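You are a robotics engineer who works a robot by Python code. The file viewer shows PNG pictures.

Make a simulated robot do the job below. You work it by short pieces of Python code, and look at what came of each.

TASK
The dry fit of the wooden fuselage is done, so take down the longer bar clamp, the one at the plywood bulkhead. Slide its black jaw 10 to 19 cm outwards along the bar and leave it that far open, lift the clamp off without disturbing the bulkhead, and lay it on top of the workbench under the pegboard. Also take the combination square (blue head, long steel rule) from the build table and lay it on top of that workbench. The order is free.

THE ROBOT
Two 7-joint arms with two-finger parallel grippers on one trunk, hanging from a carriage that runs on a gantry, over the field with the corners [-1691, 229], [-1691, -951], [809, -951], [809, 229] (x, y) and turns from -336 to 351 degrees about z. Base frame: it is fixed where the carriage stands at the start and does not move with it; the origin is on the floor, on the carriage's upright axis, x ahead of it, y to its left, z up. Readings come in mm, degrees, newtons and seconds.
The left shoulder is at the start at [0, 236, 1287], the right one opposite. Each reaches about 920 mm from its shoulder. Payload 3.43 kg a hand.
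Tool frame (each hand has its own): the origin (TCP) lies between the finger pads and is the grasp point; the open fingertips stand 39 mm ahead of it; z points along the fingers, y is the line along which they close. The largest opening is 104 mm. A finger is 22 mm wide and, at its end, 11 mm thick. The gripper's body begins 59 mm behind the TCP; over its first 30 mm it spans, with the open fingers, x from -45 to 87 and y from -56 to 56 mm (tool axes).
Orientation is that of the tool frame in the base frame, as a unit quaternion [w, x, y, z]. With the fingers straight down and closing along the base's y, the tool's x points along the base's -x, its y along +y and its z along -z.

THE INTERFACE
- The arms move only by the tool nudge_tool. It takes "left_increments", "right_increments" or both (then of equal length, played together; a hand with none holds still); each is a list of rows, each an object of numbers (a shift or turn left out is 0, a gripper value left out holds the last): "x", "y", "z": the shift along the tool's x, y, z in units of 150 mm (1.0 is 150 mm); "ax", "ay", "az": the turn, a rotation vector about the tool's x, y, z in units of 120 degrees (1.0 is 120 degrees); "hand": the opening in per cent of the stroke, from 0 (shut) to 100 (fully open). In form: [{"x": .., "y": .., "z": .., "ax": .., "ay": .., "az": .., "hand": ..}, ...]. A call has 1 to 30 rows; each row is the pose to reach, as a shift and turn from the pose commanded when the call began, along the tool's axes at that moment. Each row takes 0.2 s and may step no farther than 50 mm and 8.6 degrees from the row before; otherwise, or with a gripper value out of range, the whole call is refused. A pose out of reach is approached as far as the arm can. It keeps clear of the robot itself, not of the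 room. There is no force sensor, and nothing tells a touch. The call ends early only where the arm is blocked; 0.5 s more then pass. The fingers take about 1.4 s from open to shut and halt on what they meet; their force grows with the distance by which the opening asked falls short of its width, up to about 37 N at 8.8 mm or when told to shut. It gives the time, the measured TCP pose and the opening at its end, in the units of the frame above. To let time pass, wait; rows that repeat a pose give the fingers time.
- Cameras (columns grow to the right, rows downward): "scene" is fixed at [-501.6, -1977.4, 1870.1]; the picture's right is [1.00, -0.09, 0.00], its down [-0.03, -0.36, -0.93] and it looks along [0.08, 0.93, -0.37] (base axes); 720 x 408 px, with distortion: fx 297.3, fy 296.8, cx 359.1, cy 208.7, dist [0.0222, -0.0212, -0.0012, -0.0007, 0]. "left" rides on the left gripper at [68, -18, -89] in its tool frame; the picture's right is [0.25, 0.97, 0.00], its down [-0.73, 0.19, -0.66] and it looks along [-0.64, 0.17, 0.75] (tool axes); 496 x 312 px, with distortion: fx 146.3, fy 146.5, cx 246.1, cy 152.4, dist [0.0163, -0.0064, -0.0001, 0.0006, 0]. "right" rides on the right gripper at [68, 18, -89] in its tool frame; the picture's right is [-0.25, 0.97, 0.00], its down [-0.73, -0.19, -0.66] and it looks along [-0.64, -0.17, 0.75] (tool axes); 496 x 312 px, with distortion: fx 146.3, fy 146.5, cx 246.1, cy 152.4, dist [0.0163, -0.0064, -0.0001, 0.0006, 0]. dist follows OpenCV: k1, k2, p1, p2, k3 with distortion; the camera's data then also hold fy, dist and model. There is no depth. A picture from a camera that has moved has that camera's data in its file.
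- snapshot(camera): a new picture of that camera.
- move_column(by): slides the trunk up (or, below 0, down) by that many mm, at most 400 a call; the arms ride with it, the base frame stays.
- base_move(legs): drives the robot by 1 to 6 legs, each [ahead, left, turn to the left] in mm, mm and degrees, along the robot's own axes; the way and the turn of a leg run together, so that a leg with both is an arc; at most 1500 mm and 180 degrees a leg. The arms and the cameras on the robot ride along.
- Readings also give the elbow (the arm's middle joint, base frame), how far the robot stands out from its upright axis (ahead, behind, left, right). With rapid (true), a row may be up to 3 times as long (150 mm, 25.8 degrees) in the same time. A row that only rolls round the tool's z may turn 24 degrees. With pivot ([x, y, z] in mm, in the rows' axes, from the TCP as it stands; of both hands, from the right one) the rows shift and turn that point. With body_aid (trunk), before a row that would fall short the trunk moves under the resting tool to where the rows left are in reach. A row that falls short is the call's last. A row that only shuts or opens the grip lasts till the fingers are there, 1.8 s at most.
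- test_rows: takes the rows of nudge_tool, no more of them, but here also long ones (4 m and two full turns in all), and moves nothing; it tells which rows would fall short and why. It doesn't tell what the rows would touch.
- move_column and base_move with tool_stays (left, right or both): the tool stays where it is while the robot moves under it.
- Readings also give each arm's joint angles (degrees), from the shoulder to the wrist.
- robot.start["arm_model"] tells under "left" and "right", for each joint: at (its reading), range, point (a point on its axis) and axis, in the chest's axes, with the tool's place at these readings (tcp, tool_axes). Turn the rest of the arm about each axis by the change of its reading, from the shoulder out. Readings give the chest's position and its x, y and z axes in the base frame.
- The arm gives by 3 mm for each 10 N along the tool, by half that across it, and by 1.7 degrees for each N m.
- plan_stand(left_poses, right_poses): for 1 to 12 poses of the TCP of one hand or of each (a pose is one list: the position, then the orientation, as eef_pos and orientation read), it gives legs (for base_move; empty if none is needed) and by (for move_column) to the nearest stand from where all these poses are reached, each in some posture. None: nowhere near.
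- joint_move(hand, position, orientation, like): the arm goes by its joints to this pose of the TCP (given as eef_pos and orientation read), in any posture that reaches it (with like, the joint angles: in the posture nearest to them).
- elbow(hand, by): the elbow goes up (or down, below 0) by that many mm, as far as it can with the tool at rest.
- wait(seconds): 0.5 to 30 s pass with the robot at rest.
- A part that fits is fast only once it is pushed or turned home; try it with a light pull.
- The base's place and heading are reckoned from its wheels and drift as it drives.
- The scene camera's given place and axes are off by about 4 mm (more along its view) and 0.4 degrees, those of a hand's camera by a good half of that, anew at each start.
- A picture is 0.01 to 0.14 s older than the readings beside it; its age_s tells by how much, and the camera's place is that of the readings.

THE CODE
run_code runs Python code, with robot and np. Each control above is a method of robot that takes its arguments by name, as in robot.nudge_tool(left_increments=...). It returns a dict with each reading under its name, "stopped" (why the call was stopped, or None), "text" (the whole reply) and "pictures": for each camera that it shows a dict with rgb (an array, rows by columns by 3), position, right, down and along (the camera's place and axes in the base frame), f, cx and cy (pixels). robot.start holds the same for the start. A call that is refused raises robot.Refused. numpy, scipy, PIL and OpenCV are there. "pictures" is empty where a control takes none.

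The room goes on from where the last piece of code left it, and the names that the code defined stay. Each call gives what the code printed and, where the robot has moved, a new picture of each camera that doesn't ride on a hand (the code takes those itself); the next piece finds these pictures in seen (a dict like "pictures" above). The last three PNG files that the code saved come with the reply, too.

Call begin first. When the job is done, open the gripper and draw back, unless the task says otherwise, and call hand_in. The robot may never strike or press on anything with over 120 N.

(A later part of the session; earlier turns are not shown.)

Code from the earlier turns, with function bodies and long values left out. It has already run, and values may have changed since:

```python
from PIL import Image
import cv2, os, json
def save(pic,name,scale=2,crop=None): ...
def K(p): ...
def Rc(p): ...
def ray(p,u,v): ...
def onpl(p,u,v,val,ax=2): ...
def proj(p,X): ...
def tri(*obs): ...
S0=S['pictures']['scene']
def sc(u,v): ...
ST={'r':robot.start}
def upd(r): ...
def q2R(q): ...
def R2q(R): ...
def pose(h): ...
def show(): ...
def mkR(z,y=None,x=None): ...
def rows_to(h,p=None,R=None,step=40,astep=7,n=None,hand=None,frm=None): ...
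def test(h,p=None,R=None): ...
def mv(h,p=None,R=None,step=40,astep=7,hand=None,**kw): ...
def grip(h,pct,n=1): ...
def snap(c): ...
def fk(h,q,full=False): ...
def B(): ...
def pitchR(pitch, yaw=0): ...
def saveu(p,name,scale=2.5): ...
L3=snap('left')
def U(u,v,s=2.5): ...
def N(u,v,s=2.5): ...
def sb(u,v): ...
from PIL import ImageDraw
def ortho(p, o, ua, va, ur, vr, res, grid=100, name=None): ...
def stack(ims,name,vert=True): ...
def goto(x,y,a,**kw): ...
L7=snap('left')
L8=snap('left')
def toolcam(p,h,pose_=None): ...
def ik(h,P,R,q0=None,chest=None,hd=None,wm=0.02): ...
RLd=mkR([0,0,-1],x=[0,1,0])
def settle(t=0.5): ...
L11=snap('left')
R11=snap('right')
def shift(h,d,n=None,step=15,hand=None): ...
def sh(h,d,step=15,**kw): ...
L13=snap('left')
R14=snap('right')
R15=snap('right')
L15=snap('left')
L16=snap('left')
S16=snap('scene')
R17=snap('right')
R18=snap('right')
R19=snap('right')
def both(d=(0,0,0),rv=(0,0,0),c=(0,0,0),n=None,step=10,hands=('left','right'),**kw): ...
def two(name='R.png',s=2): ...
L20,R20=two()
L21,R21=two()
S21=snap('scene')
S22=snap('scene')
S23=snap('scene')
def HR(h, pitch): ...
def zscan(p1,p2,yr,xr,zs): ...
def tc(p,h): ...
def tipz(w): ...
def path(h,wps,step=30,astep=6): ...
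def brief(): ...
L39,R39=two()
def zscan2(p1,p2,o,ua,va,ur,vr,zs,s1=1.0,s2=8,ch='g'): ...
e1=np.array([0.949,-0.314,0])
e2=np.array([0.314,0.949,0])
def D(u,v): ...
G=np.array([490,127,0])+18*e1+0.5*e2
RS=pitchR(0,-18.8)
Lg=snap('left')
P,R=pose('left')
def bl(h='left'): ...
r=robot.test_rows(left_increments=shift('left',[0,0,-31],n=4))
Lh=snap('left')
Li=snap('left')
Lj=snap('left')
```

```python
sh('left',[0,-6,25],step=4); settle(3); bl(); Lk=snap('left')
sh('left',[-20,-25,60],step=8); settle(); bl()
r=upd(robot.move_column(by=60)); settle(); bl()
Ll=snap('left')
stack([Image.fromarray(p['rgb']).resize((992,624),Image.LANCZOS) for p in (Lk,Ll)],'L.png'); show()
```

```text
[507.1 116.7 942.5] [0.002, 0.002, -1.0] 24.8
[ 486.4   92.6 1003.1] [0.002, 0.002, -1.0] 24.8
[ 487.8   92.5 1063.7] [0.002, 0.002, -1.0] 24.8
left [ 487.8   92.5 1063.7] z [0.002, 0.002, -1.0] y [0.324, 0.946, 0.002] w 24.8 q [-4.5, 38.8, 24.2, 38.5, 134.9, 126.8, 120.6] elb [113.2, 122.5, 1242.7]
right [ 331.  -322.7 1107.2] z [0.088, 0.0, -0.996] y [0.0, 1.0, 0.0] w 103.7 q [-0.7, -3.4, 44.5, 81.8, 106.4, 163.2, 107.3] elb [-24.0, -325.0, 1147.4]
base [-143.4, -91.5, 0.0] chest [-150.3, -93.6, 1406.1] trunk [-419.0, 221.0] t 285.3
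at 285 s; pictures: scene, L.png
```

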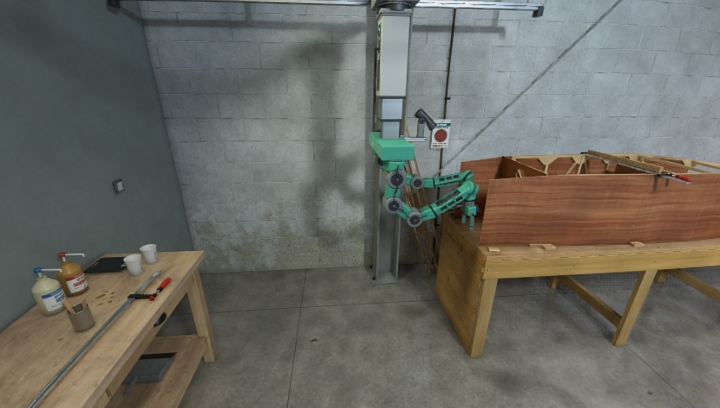

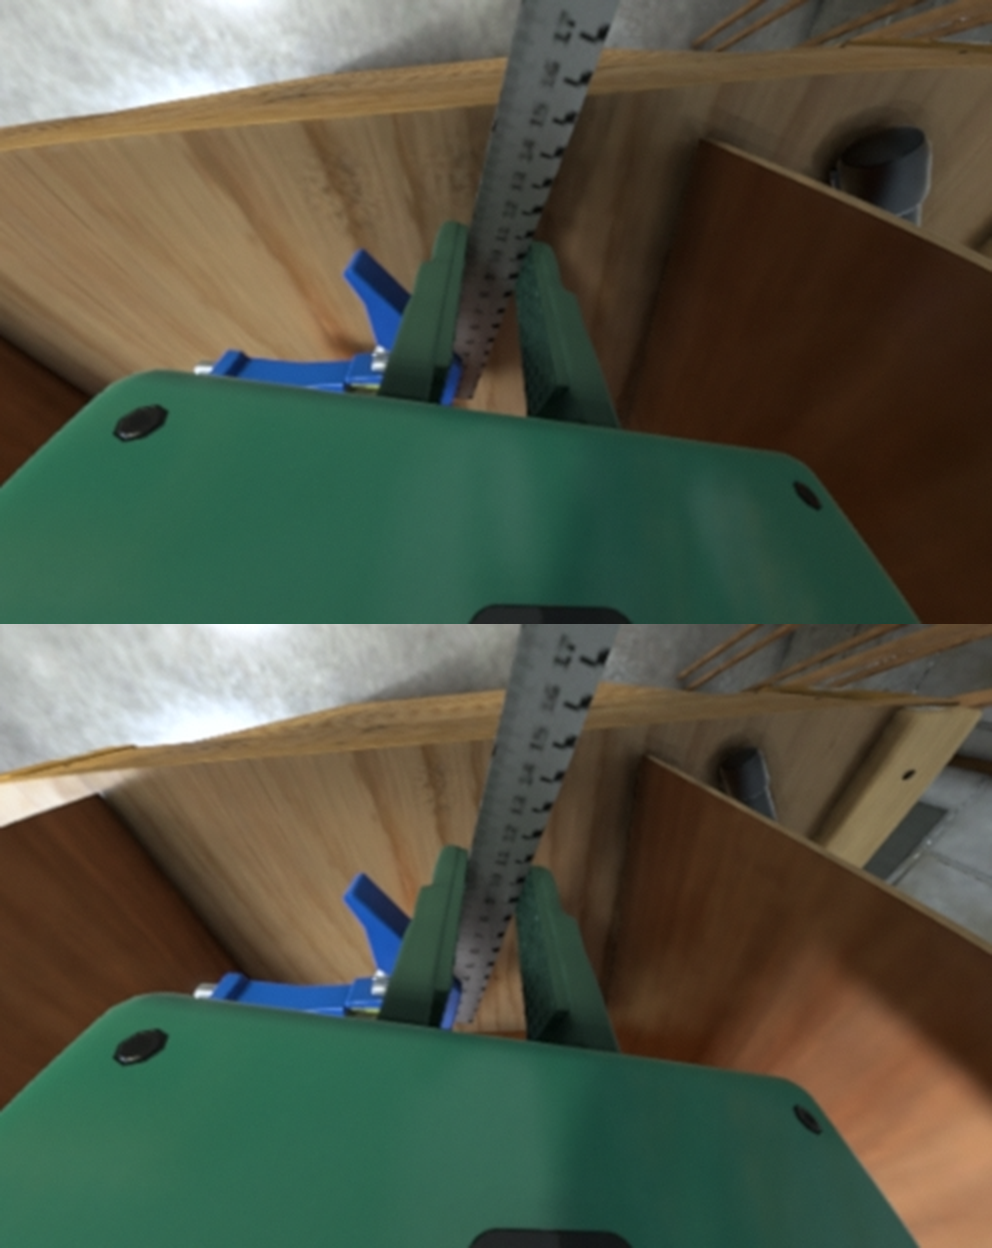

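```python
r=upd(robot.base_move(legs=[[-350,0,0],[0,-500,0]])); settle(); show()
b,Rb=B()
mv('left',b+Rb@[620,220,1070],Rb@RLd,step=10,astep=3.5); settle()
test('right',b+Rb@[300,-600,1150],Rb@pitchR(5,-45))
mv('right',b+Rb@[300,-600,1150],Rb@pitchR(5,-45)); settle(); show()
Lm=snap('left'); save(Lm,'L.png',2)
```

```text
left [ 150.6 -391.9 1063.8] z [0.002, -0.0, -1.0] y [0.312, 0.95, 0.0] w 24.8 q [-4.5, 38.8, 24.3, 38.5, 134.9, 126.8, 120.6] elb [-223.7, -366.8, 1240.3]
right [  -1.4 -809.6 1105.4] z [0.088, 0.004, -0.996] y [-0.01, 1.0, 0.004] w 103.7 q [-0.7, -3.4, 44.5, 81.8, 106.4, 163.2, 107.3] elb [-353.2, -820.3, 1148.5]
base [-482.3, -584.0, 0.8] chest [-482.6, -584.9, 1405.0] trunk [-419.0, 221.0] t 290.6
every row is in reach
mv right err [-1.5 -0.2  3.6] 0.4
 about the tool's z of: [70.0, -290.0]
trunk travel left (down, up): [-419.0, 221.0]
robot x, y, heading: [-482.3, -584.1, 0.8]
stands out: [684.0, 108.0, 320.0, 654.0]
chest position: [-484.5, -586.3, 1426.3]
chest axes: [[0.9999, 0.0119, -0.0002], [-0.0119, 0.9999, -0.0002], [0.0002, 0.0002, 1.0]]
left [ 134.5 -353.4 1070.3] z [0.004, 0.001, -1.0] y [1.0, 0.014, 0.004] w 24.8 q [-1.1, 32.6, 26.6, 43.2, 134.4, 127.9, 45.5] elb [-242.8, -347.2, 1243.0]
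right [ -175.8 -1180.   1153.4] z [0.065, -0.067, -0.996] y [0.696, 0.718, -0.003] w 103.7 q [50.5, -12.0, 61.9, 72.9, 108.7, 161.2, 102.8] elb [-406.4, -906.3, 1193.6]
base [-482.3, -584.1, 0.8] chest [-484.5, -586.3, 1426.3] trunk [-441.0, 199.0] t 299.8
at 300 s; pictures: scene, L.png
```

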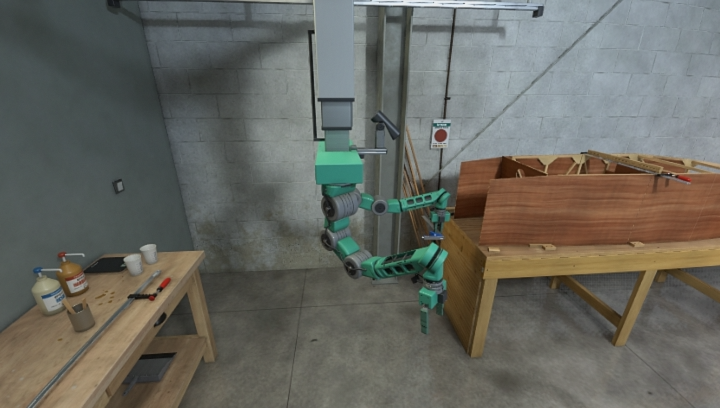

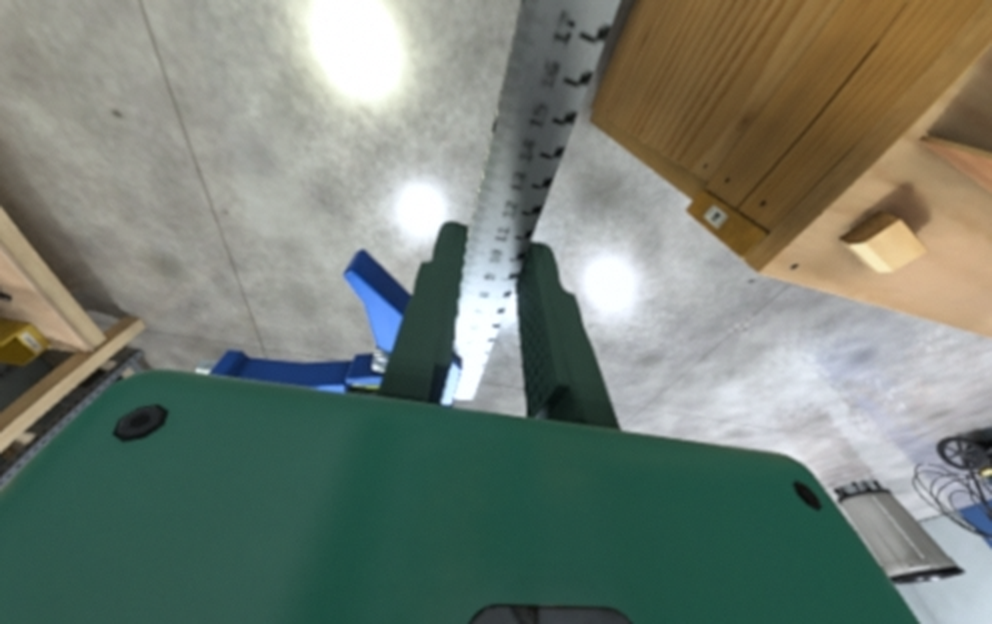

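```python
a=ST['r']['robot x, y, heading'][2]
r=upd(robot.base_move(legs=[[0,0,-90],[0,0,-90-a]])); settle(); show()
r=goto(-900,-905,ST['r']['robot x, y, heading'][2]); settle(); show()
Ln,Rn=two()
ortho(Ln,[0,0,882],[0,1,0],[1,0,0],(-1500,-600),(-2050,-1300),0.9,grid=50,name='map.png')
```

```text
left [-1108.3  -801.3  1069.8] z [-0.003, 0.0, -1.0] y [-1.0, 0.011, 0.003] w 24.8 q [-1.1, 32.6, 26.6, 43.2, 134.4, 127.9, 45.5] elb [-731.9, -813.4, 1240.9]
right [-777.2   18.  1152.2] z [-0.061, 0.062, -0.996] y [-0.713, -0.701, -0.0] w 103.7 q [50.5, -11.8, 62.4, 71.9, 108.4, 161.8, 102.3] elb [-555.6, -258.3, 1195.7]
base [-485.2, -583.5, 179.2] chest [-484.2, -586.2, 1426.3] trunk [-441.0, 199.0] t 308.2
left [-1524.7 -1122.5  1070.9] z [-0.003, 0.0, -1.0] y [-1.0, 0.014, 0.003] w 24.8 q [-1.1, 32.6, 26.6, 43.2, 134.4, 127.9, 45.5] elb [-1147.0, -1136.5, 1241.6]
right [-1192.5  -304.7  1152.3] z [-0.063, 0.061, -0.996] y [-0.714, -0.7, 0.002] w 103.7 q [50.5, -11.8, 62.4, 71.9, 108.4, 161.8, 102.3] elb [-965.0, -582.5, 1193.7]
base [-896.1, -906.5, 179.1] chest [-898.5, -907.7, 1428.9] trunk [-441.0, 199.0] t 311.9
at 312 s; pictures: scene, R.png, map.png
```

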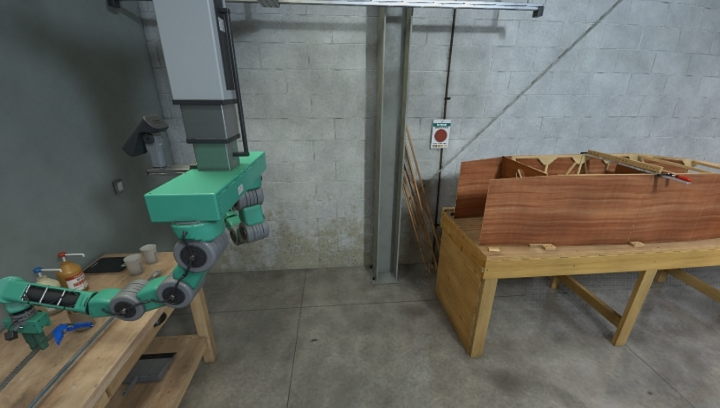

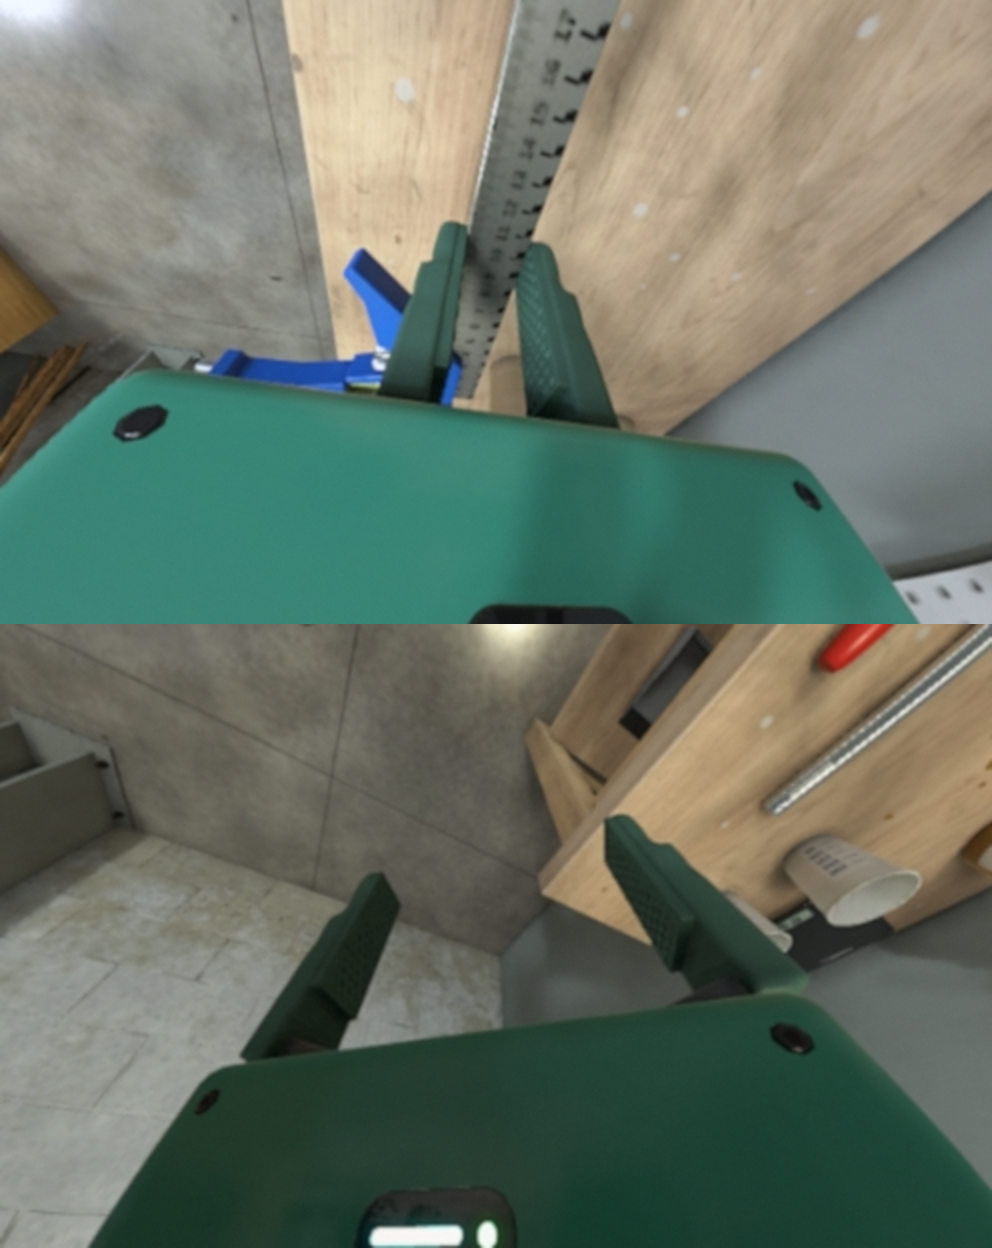

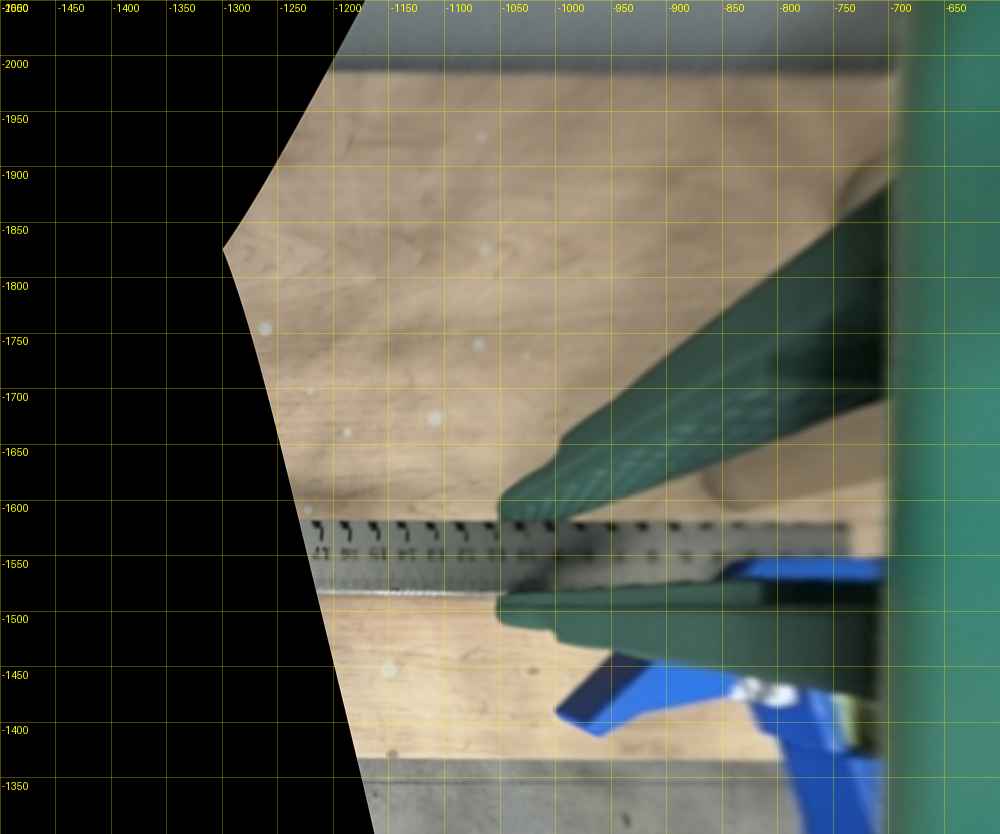

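```python
r=upd(robot.base_move(legs=[[222,0,0]])); settle(); show()
Lo=snap('left')
both(rv=[-1.3,0,0],c=pose('left')[0],n=2,hands=('left',))
r=upd(robot.move_column(by=-120)); settle(); show()
print(robot.test_rows(left_increments=shift('left',[0,0,-48],n=4))['text'])
sh('left',[0,0,921-pose('left')[0][2]],step=5); settle(); bl()
Lp,Rp=two()
save(snap('scene'),'scene.png',4,(0,200,280,408))
```

```text
left [-1747.9 -1118.8  1070.9] z [-0.003, 0.0, -1.0] y [-1.0, 0.014, 0.003] w 24.8 q [-1.1, 32.6, 26.6, 43.2, 134.4, 127.9, 45.5] elb [-1368.9, -1131.9, 1239.2]
right [-1414.2  -299.1  1152.9] z [-0.061, 0.061, -0.996] y [-0.717, -0.697, 0.002] w 103.7 q [50.5, -11.8, 62.4, 71.9, 108.4, 161.8, 102.3] elb [-1188.5, -577.1, 1197.2]
base [-1120.0, -903.3, 179.3] chest [-1122.0, -905.9, 1427.6] trunk [-441.0, 199.0] t 314.5
left [-1746.2 -1118.6   950.5] z [-0.009, -0.02, -1.0] y [-1.0, 0.017, 0.008] w 24.8 q [-1.5, 32.4, 26.1, 43.7, 133.5, 127.5, 45.9] elb [-1370.4, -1131.2, 1122.4]
right [-1414.3  -300.7  1033.6] z [-0.06, 0.062, -0.996] y [-0.717, -0.697, -0.0] w 103.7 q [50.6, -11.3, 61.1, 72.8, 108.3, 161.9, 102.2] elb [-1189.8, -579.9, 1079.0]
base [-1120.3, -902.4, 179.1] chest [-1122.5, -904.8, 1310.7] trunk [-321.0, 319.0] t 317.6
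every row is in reach
[-1747.3 -1118.5   920.9] [-0.009, -0.02, -1.0] 24.8
at 320 s; pictures: scene, R.png, scene.png
```

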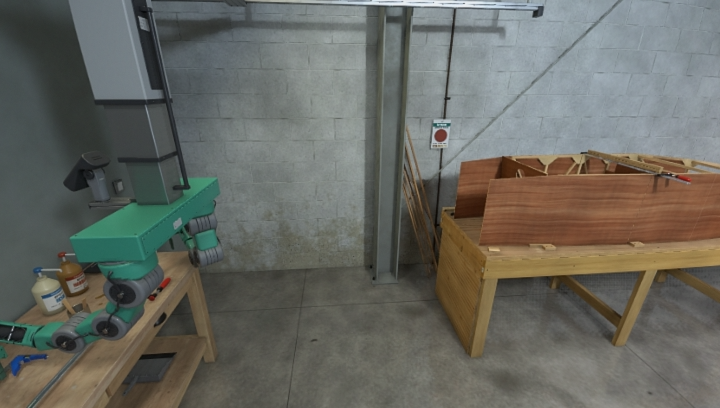

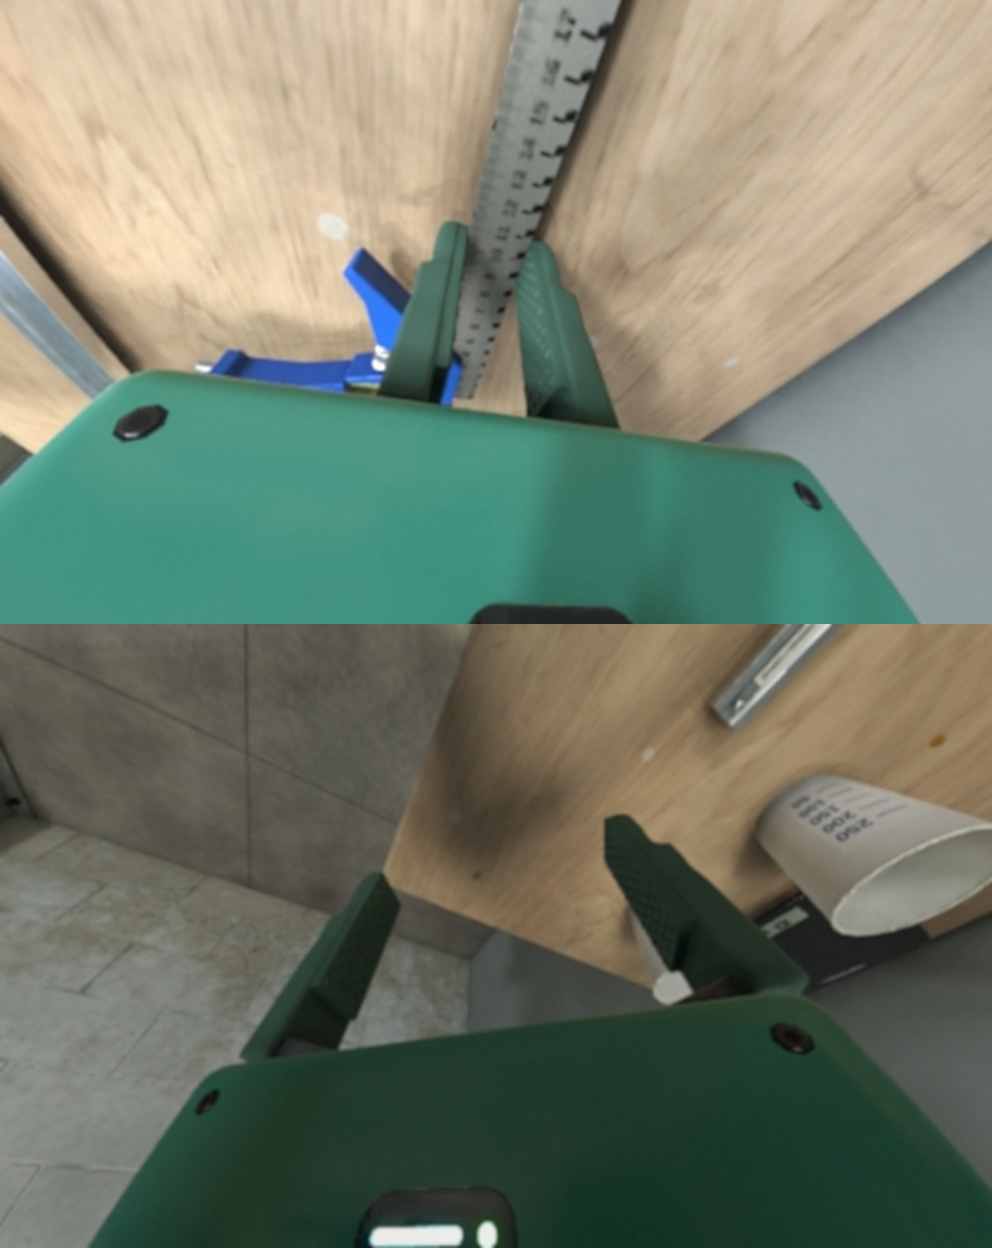

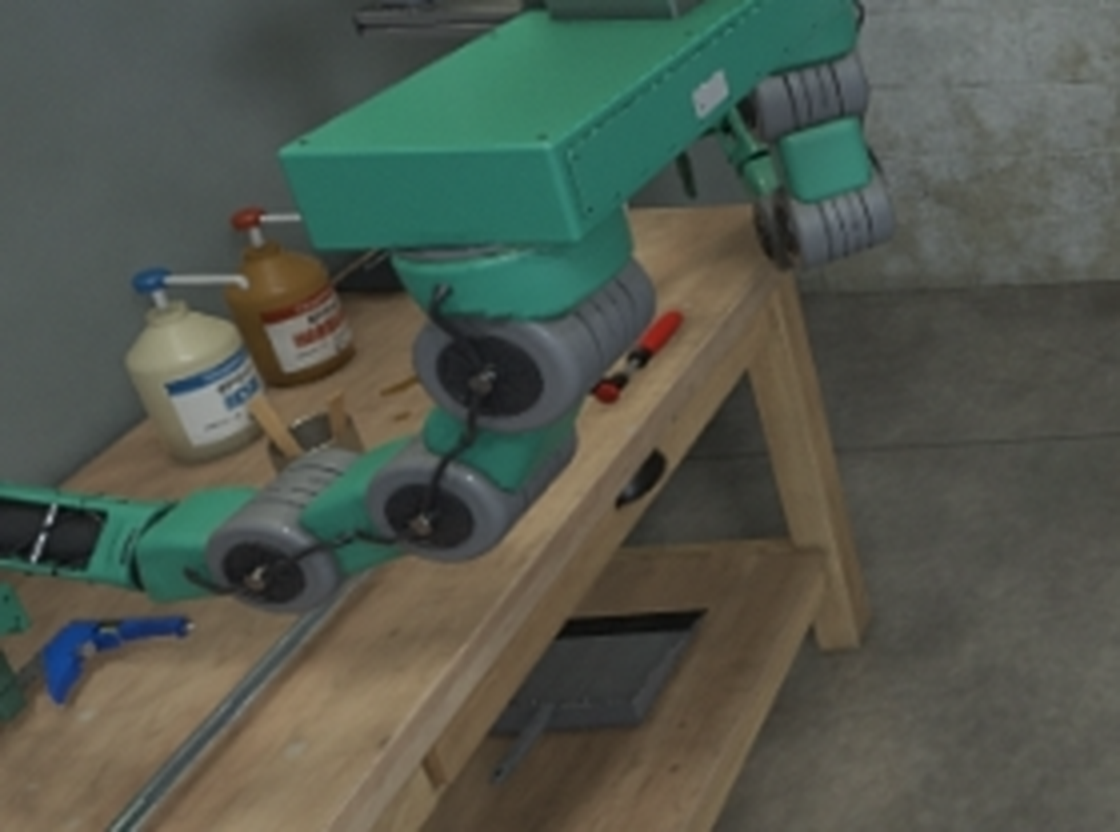

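```python
sh('left',[0,0,-9],step=2); settle(); bl()
sh('left',[0,0,-2.5],step=1.5); settle(); bl()
sh('left',[0,0,-2],step=1); settle(); bl()
Lq=snap('left')
grip('left',30); settle(); bl()
Lr=snap('left')
sh('left',[0,0,4],step=2); grip('left',38)
sh('left',[0,0,60],step=8); settle(); bl()
Ls=snap('left')
stack([Image.fromarray(p['rgb']).resize((794,500),Image.LANCZOS) for p in (Lq,Lr,Ls)],'L.png')
```

```text
[-1746.3 -1118.3   911.3] [0.001, -0.018, -1.0] 24.8
[-1747.4 -1117.3   909. ] [0.001, -0.018, -1.0] 24.8
[-1749.  -1119.4   908.6] [-0.0, -0.02, -1.0] 24.8
left width 31.2
[-1748.3 -1119.6   907.2] [-0.0, -0.017, -1.0] 31.2
left width 39.0
[-1746.5 -1118.3   971.4] [-0.003, -0.02, -1.0] 39.0
at 330 s; pictures: scene, L.png
```

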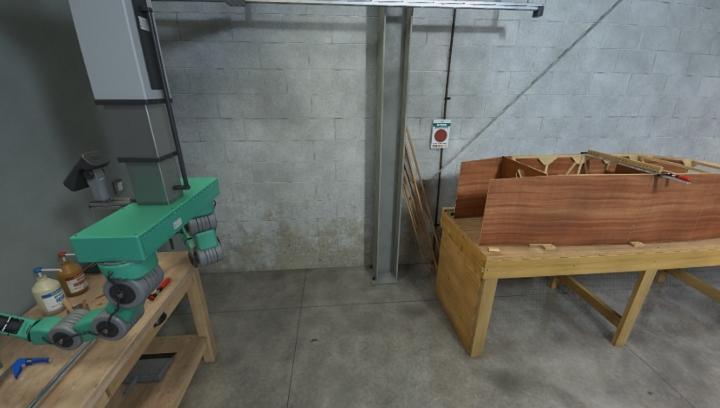

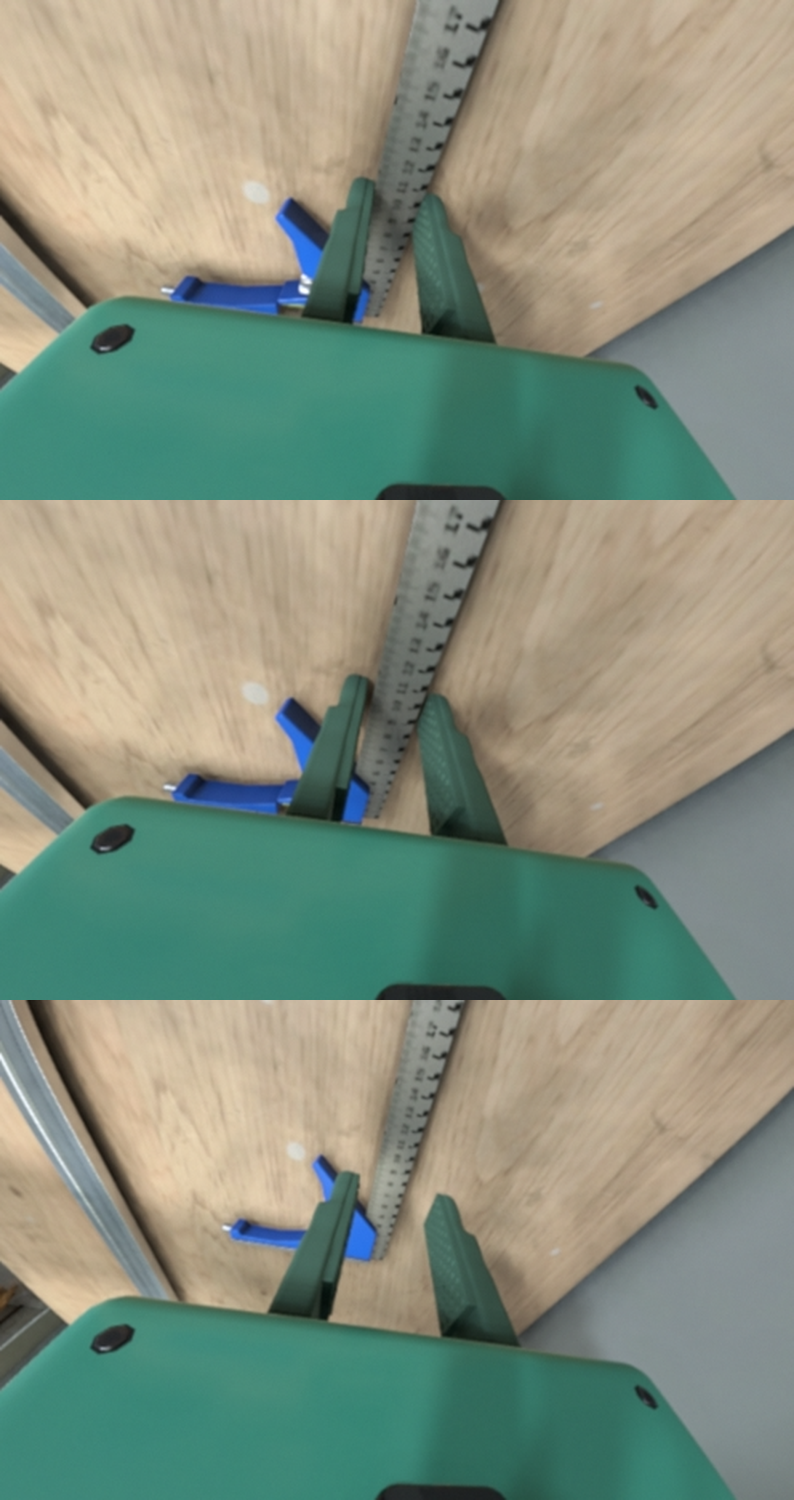

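```python
r=upd(robot.move_column(by=90))
r=upd(robot.base_move(legs=[[-330,0,0]])); 
r=upd(robot.move_column(by=200)); grip('left',100)
b,Rb=B()
mv('left',b+Rb@[600,200,1320],Rb@pitchR(5)); mv('right',b+Rb@[560,-300,1320],Rb@pitchR(5)); settle(); show()
Lz,Rz=two()
stack([ortho(p,[0,0,893],[0,1,0],[1,0,0],(-1660,-160),(-2000,-1320),1.1,grid=100) for p in (Lz,Rz)],'map.png')
r=upd(robot.base_move(legs=[[-350,0,0]])); settle(2)
Sz=snap('scene')
ims=[]
for p in (S0,Sz):
    im=Image.fromarray(p['rgb']); o=Image.new('RGB',(1560,510))
    o.paste(im.crop((0,238,220,408)).resize((660,510),Image.LANCZOS),(0,0)); o.paste(im.crop((420,120,720,290)).resize((900,510),Image.LANCZOS),(660,0)); ims.append(o)
stack(ims,'scene.png')
```

```text
left width 103.9
left [-1397.5 -1101.4  1319.9] z [-0.086, 0.0, -0.996] y [-0.01, -1.0, 0.0] w 103.9 q [-3.5, 29.6, 23.8, 63.2, 121.5, 145.5, 125.4] elb [-1026.5, -1126.9, 1400.7]
right [-1350.9  -601.   1318.1] z [-0.086, 0.004, -0.996] y [-0.01, -1.0, -0.004] w 103.7 q [6.6, 10.9, 53.3, 50.4, 125.4, 141.5, 118.1] elb [-979.8, -650.5, 1411.4]
base [-794.2, -906.9, 179.4] chest [-792.3, -908.9, 1605.3] trunk [-618.0, 22.0] t 346.3
at 351 s; pictures: scene, R.png, map.png, scene.png
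```

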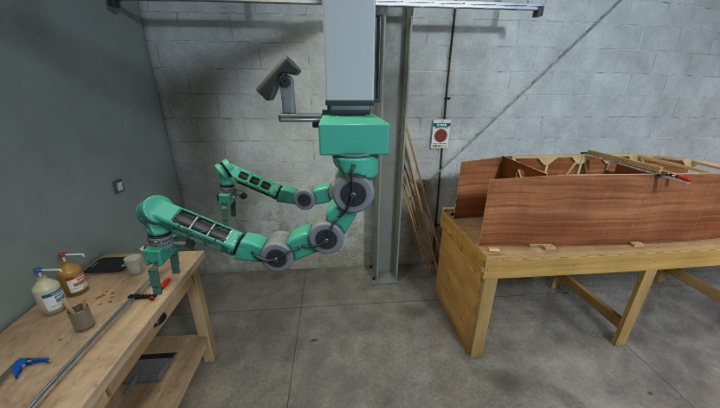

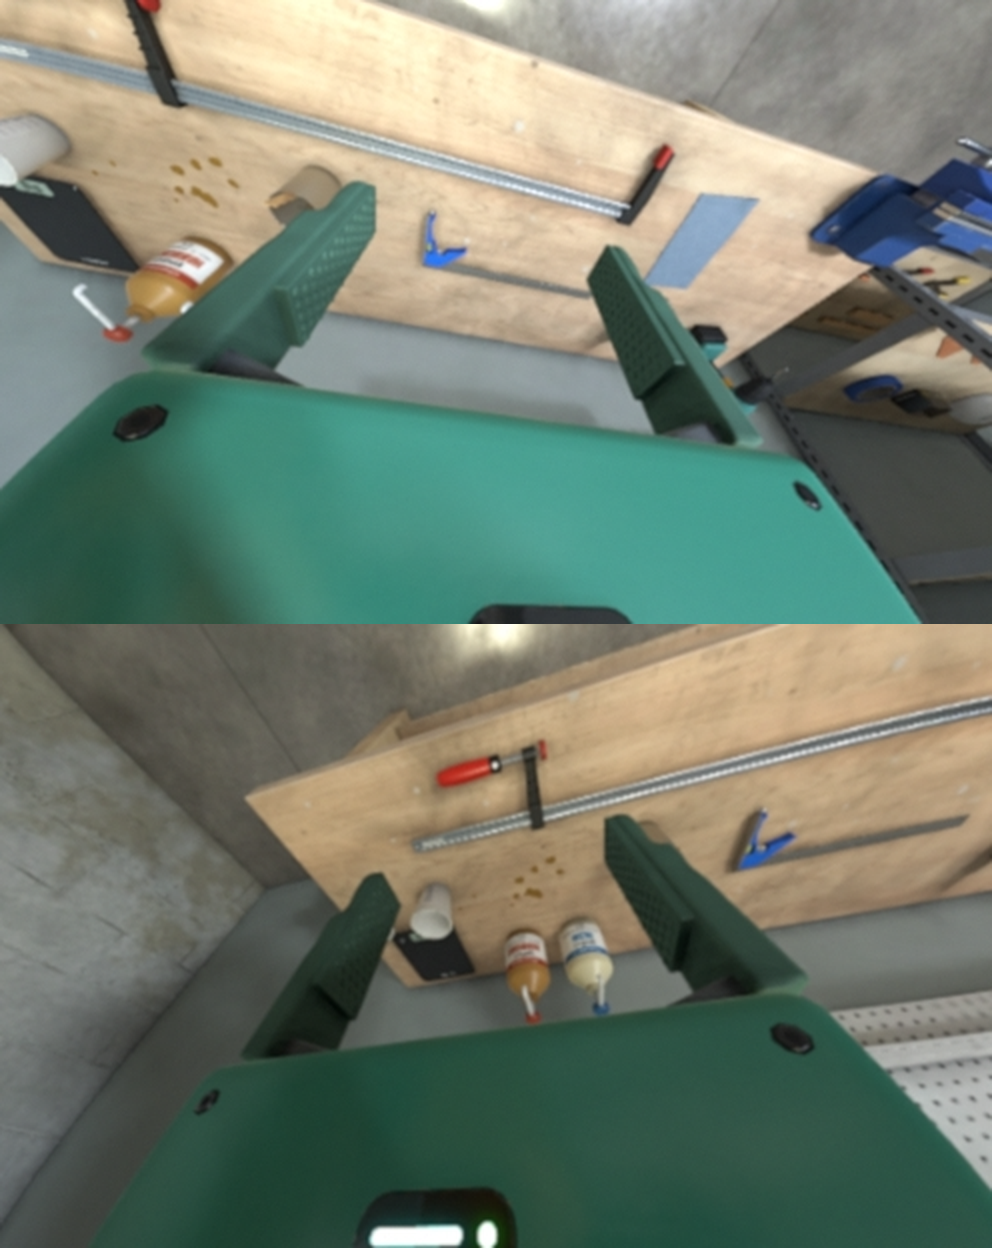

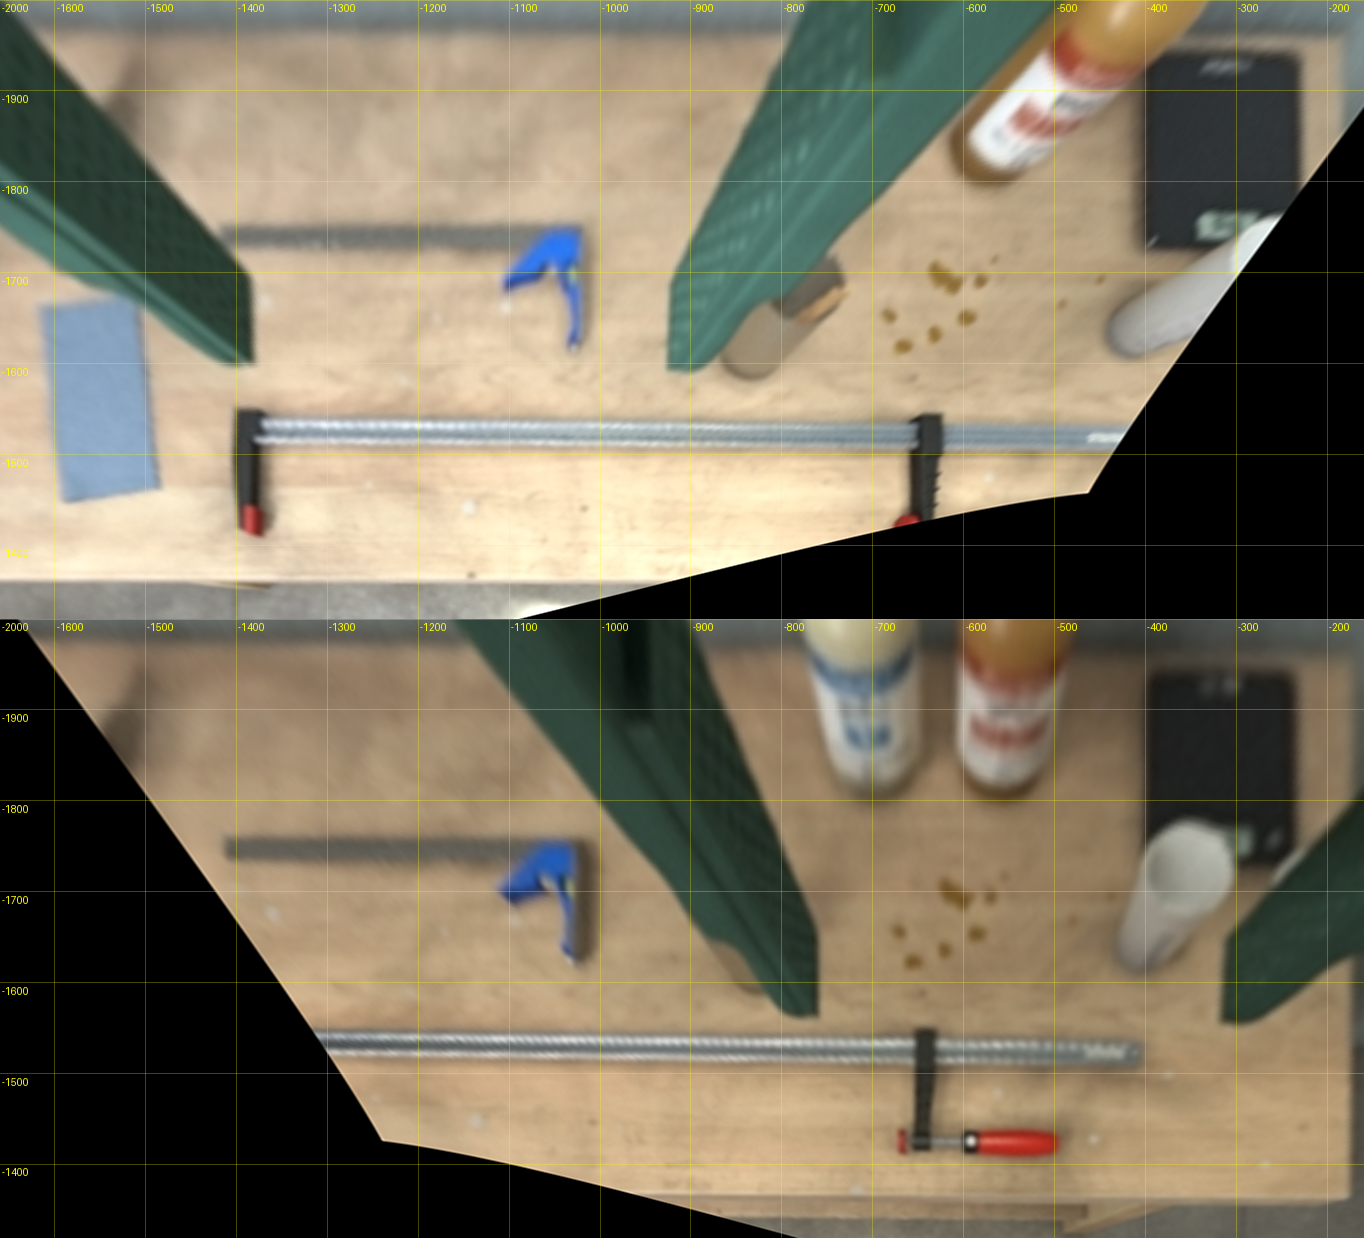

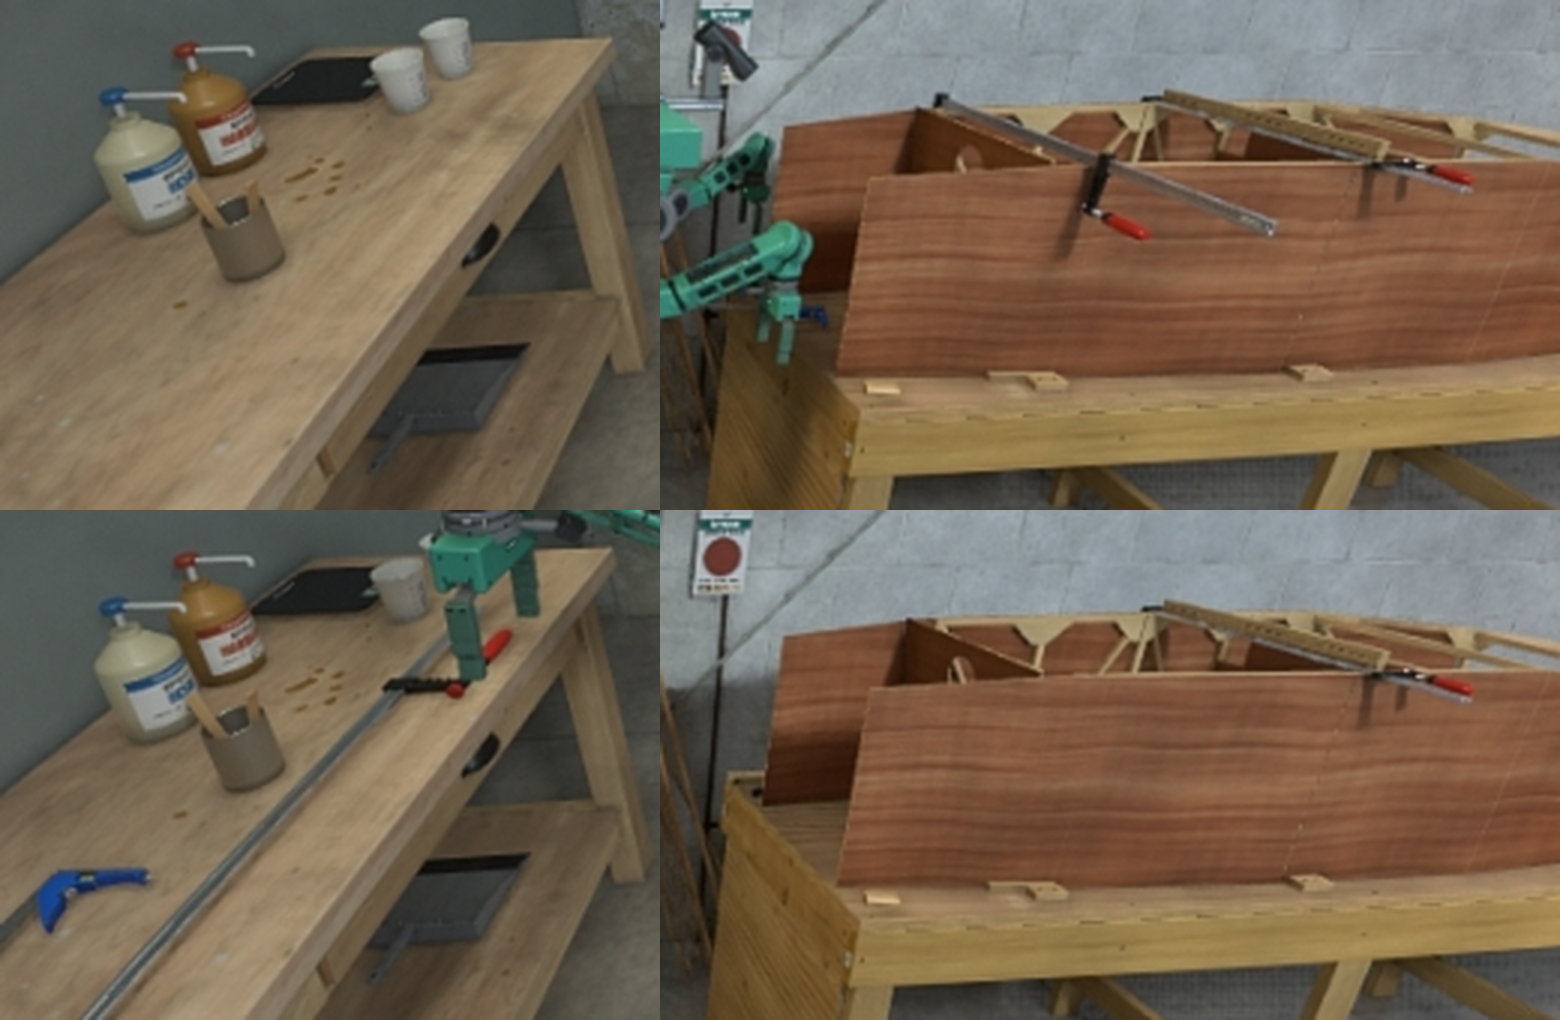

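```python
ims=[]
for nm,p in [('L11',L11),('L13',L13),('L15',L15),('L16',L16),('L20',L20),('L21',L21)]:
    im=ortho(p,[0,0,1393],[0,-1,0],[-1,0,0],(-90,330),(-950,-790),0.55,grid=20); ImageDraw.Draw(im).text((300,20),nm,fill=(255,0,0)); ims.append(im)
stack(ims[:3],'a.png'); stack(ims[3:],'b.png'); stack([Image.open('a.png'),Image.open('b.png')],'map.png',vert=False); os.remove('a.png'); os.remove('b.png')
ims=[]
for nm,p in [('S0',S0),('S16',S16),('S21',S21),('S22',S22),('S23',S23),('Sz',Sz)]:
    im=Image.fromarray(p['rgb']).crop((480,140,580,190)).resize((800,400),Image.BICUBIC); ImageDraw.Draw(im).text((10,10),nm,fill=(255,0,0)); ims.append(im)
stack(ims[:3],'a.png'); stack(ims[3:],'b.png'); stack([Image.open('a.png'),Image.open('b.png')],'scene.png',vert=False); os.remove('a.png'); os.remove('b.png')
```

```text
at 351 s; pictures: map.png, scene.png
```

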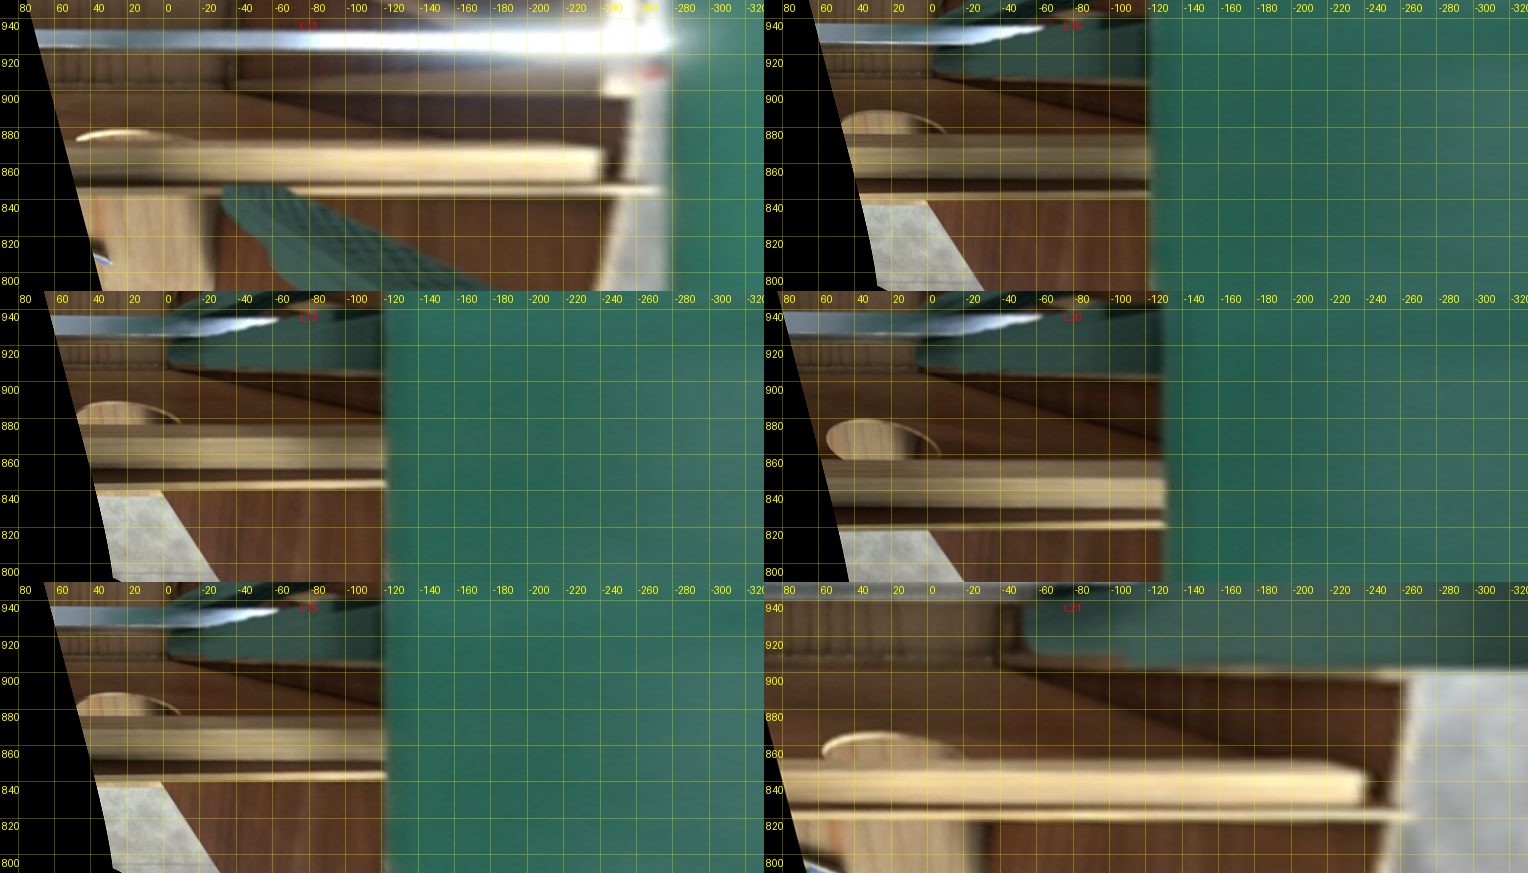

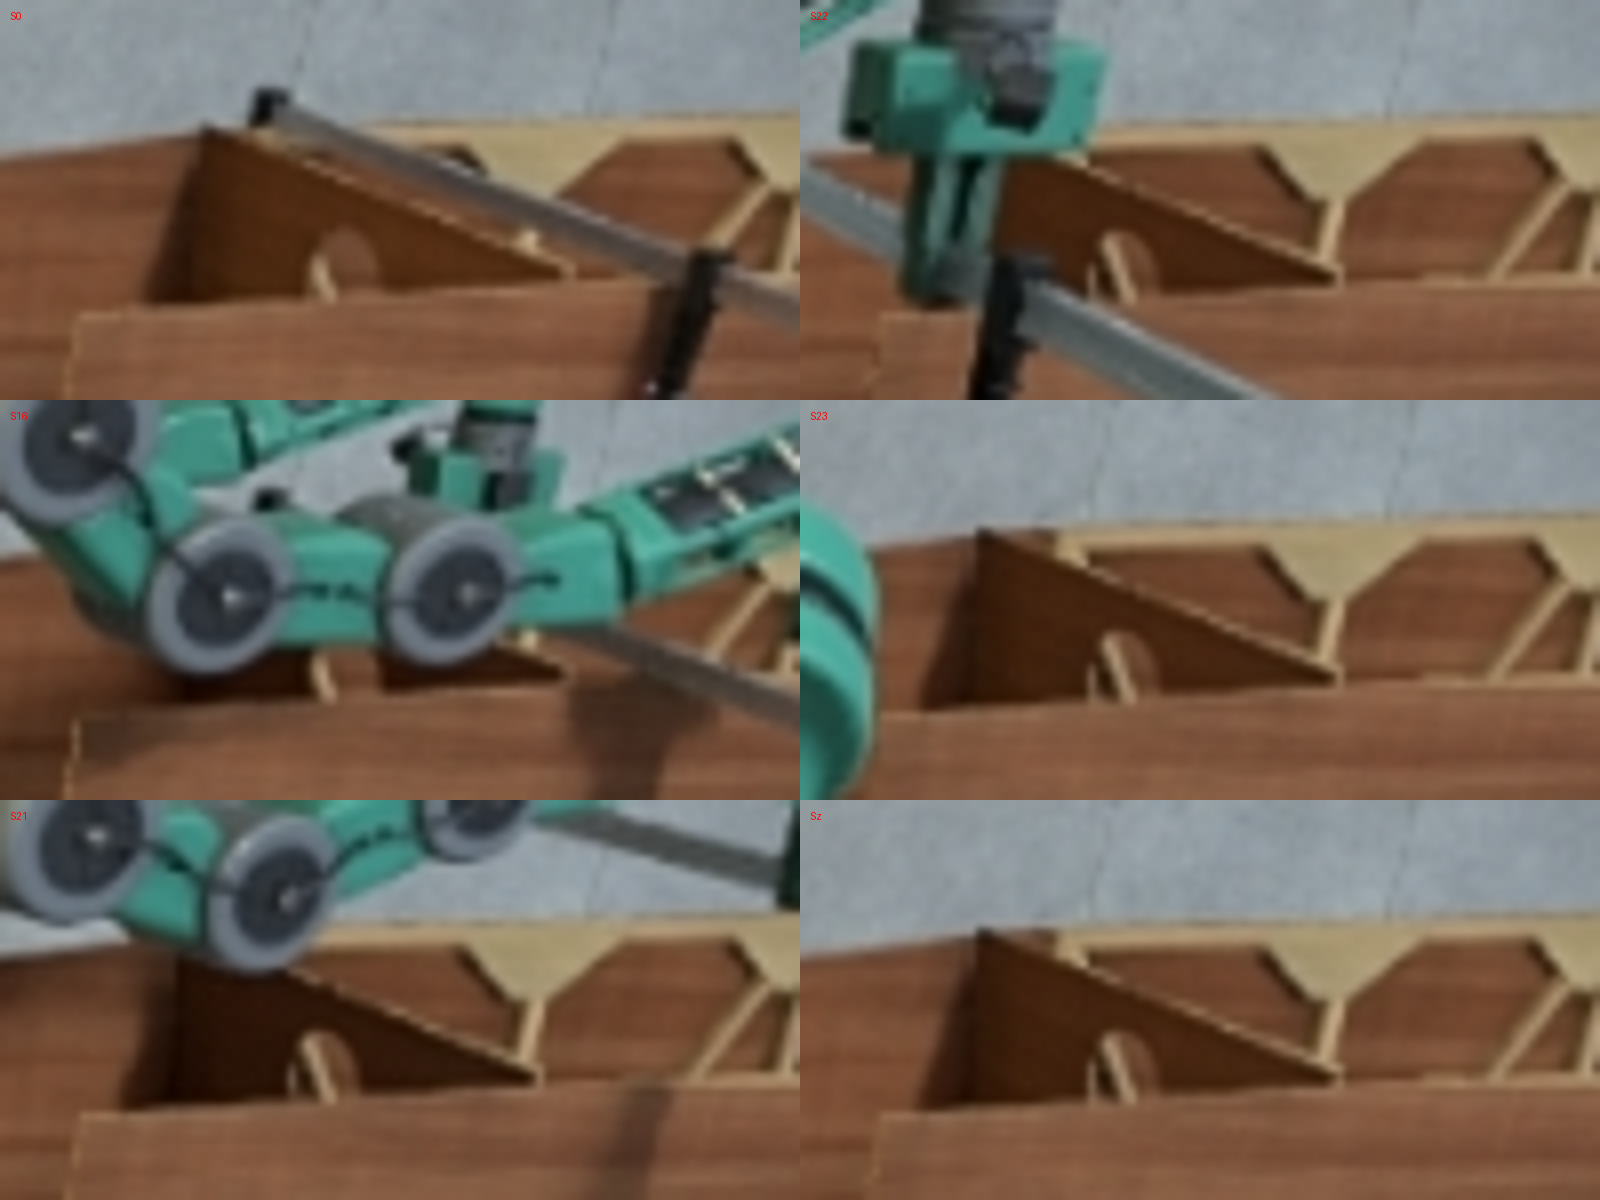

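```python
ims=[]
for nm,p in [('R11',R11),('R14',R14),('R15',R15),('R17',R17),('R18',R18),('R19',R19),('R20',R20),('R21',R21)]:
    im=ortho(p,[0,0,1385],[0,-1,0],[-1,0,0],(100,400),(-950,-780),0.6,grid=20); ImageDraw.Draw(im).text((300,20),nm,fill=(255,0,0)); ims.append(im)
stack(ims[:4],'a.png'); stack(ims[4:],'b.png'); stack([Image.open('a.png'),Image.open('b.png')],'map.png',vert=False); os.remove('a.png'); os.remove('b.png')
print('bottom corners before',tri((L7,*U(396,701)),(L8,*U(421,684))),onpl(L3,*U(502,594),883),onpl(L3,*U(683,648),883),onpl(L7,*U(396,701),883))
stack([ortho(p,[0,0,883],[0,-1,0],[-1,0,0],(-300,300),(-1000,-600),1.0,grid=50) for p in (L3,L39,R39)],'L.png',vert=False)
```

```text
bottom corners before (array([887.8, 248.3, 881. ]), [1.4, 1.4]) [881.7 230.1 883. ] [ 886.7 -278.6  883. ] [887.1 245.7 883. ]
at 351 s; pictures: map.png, L.png
```

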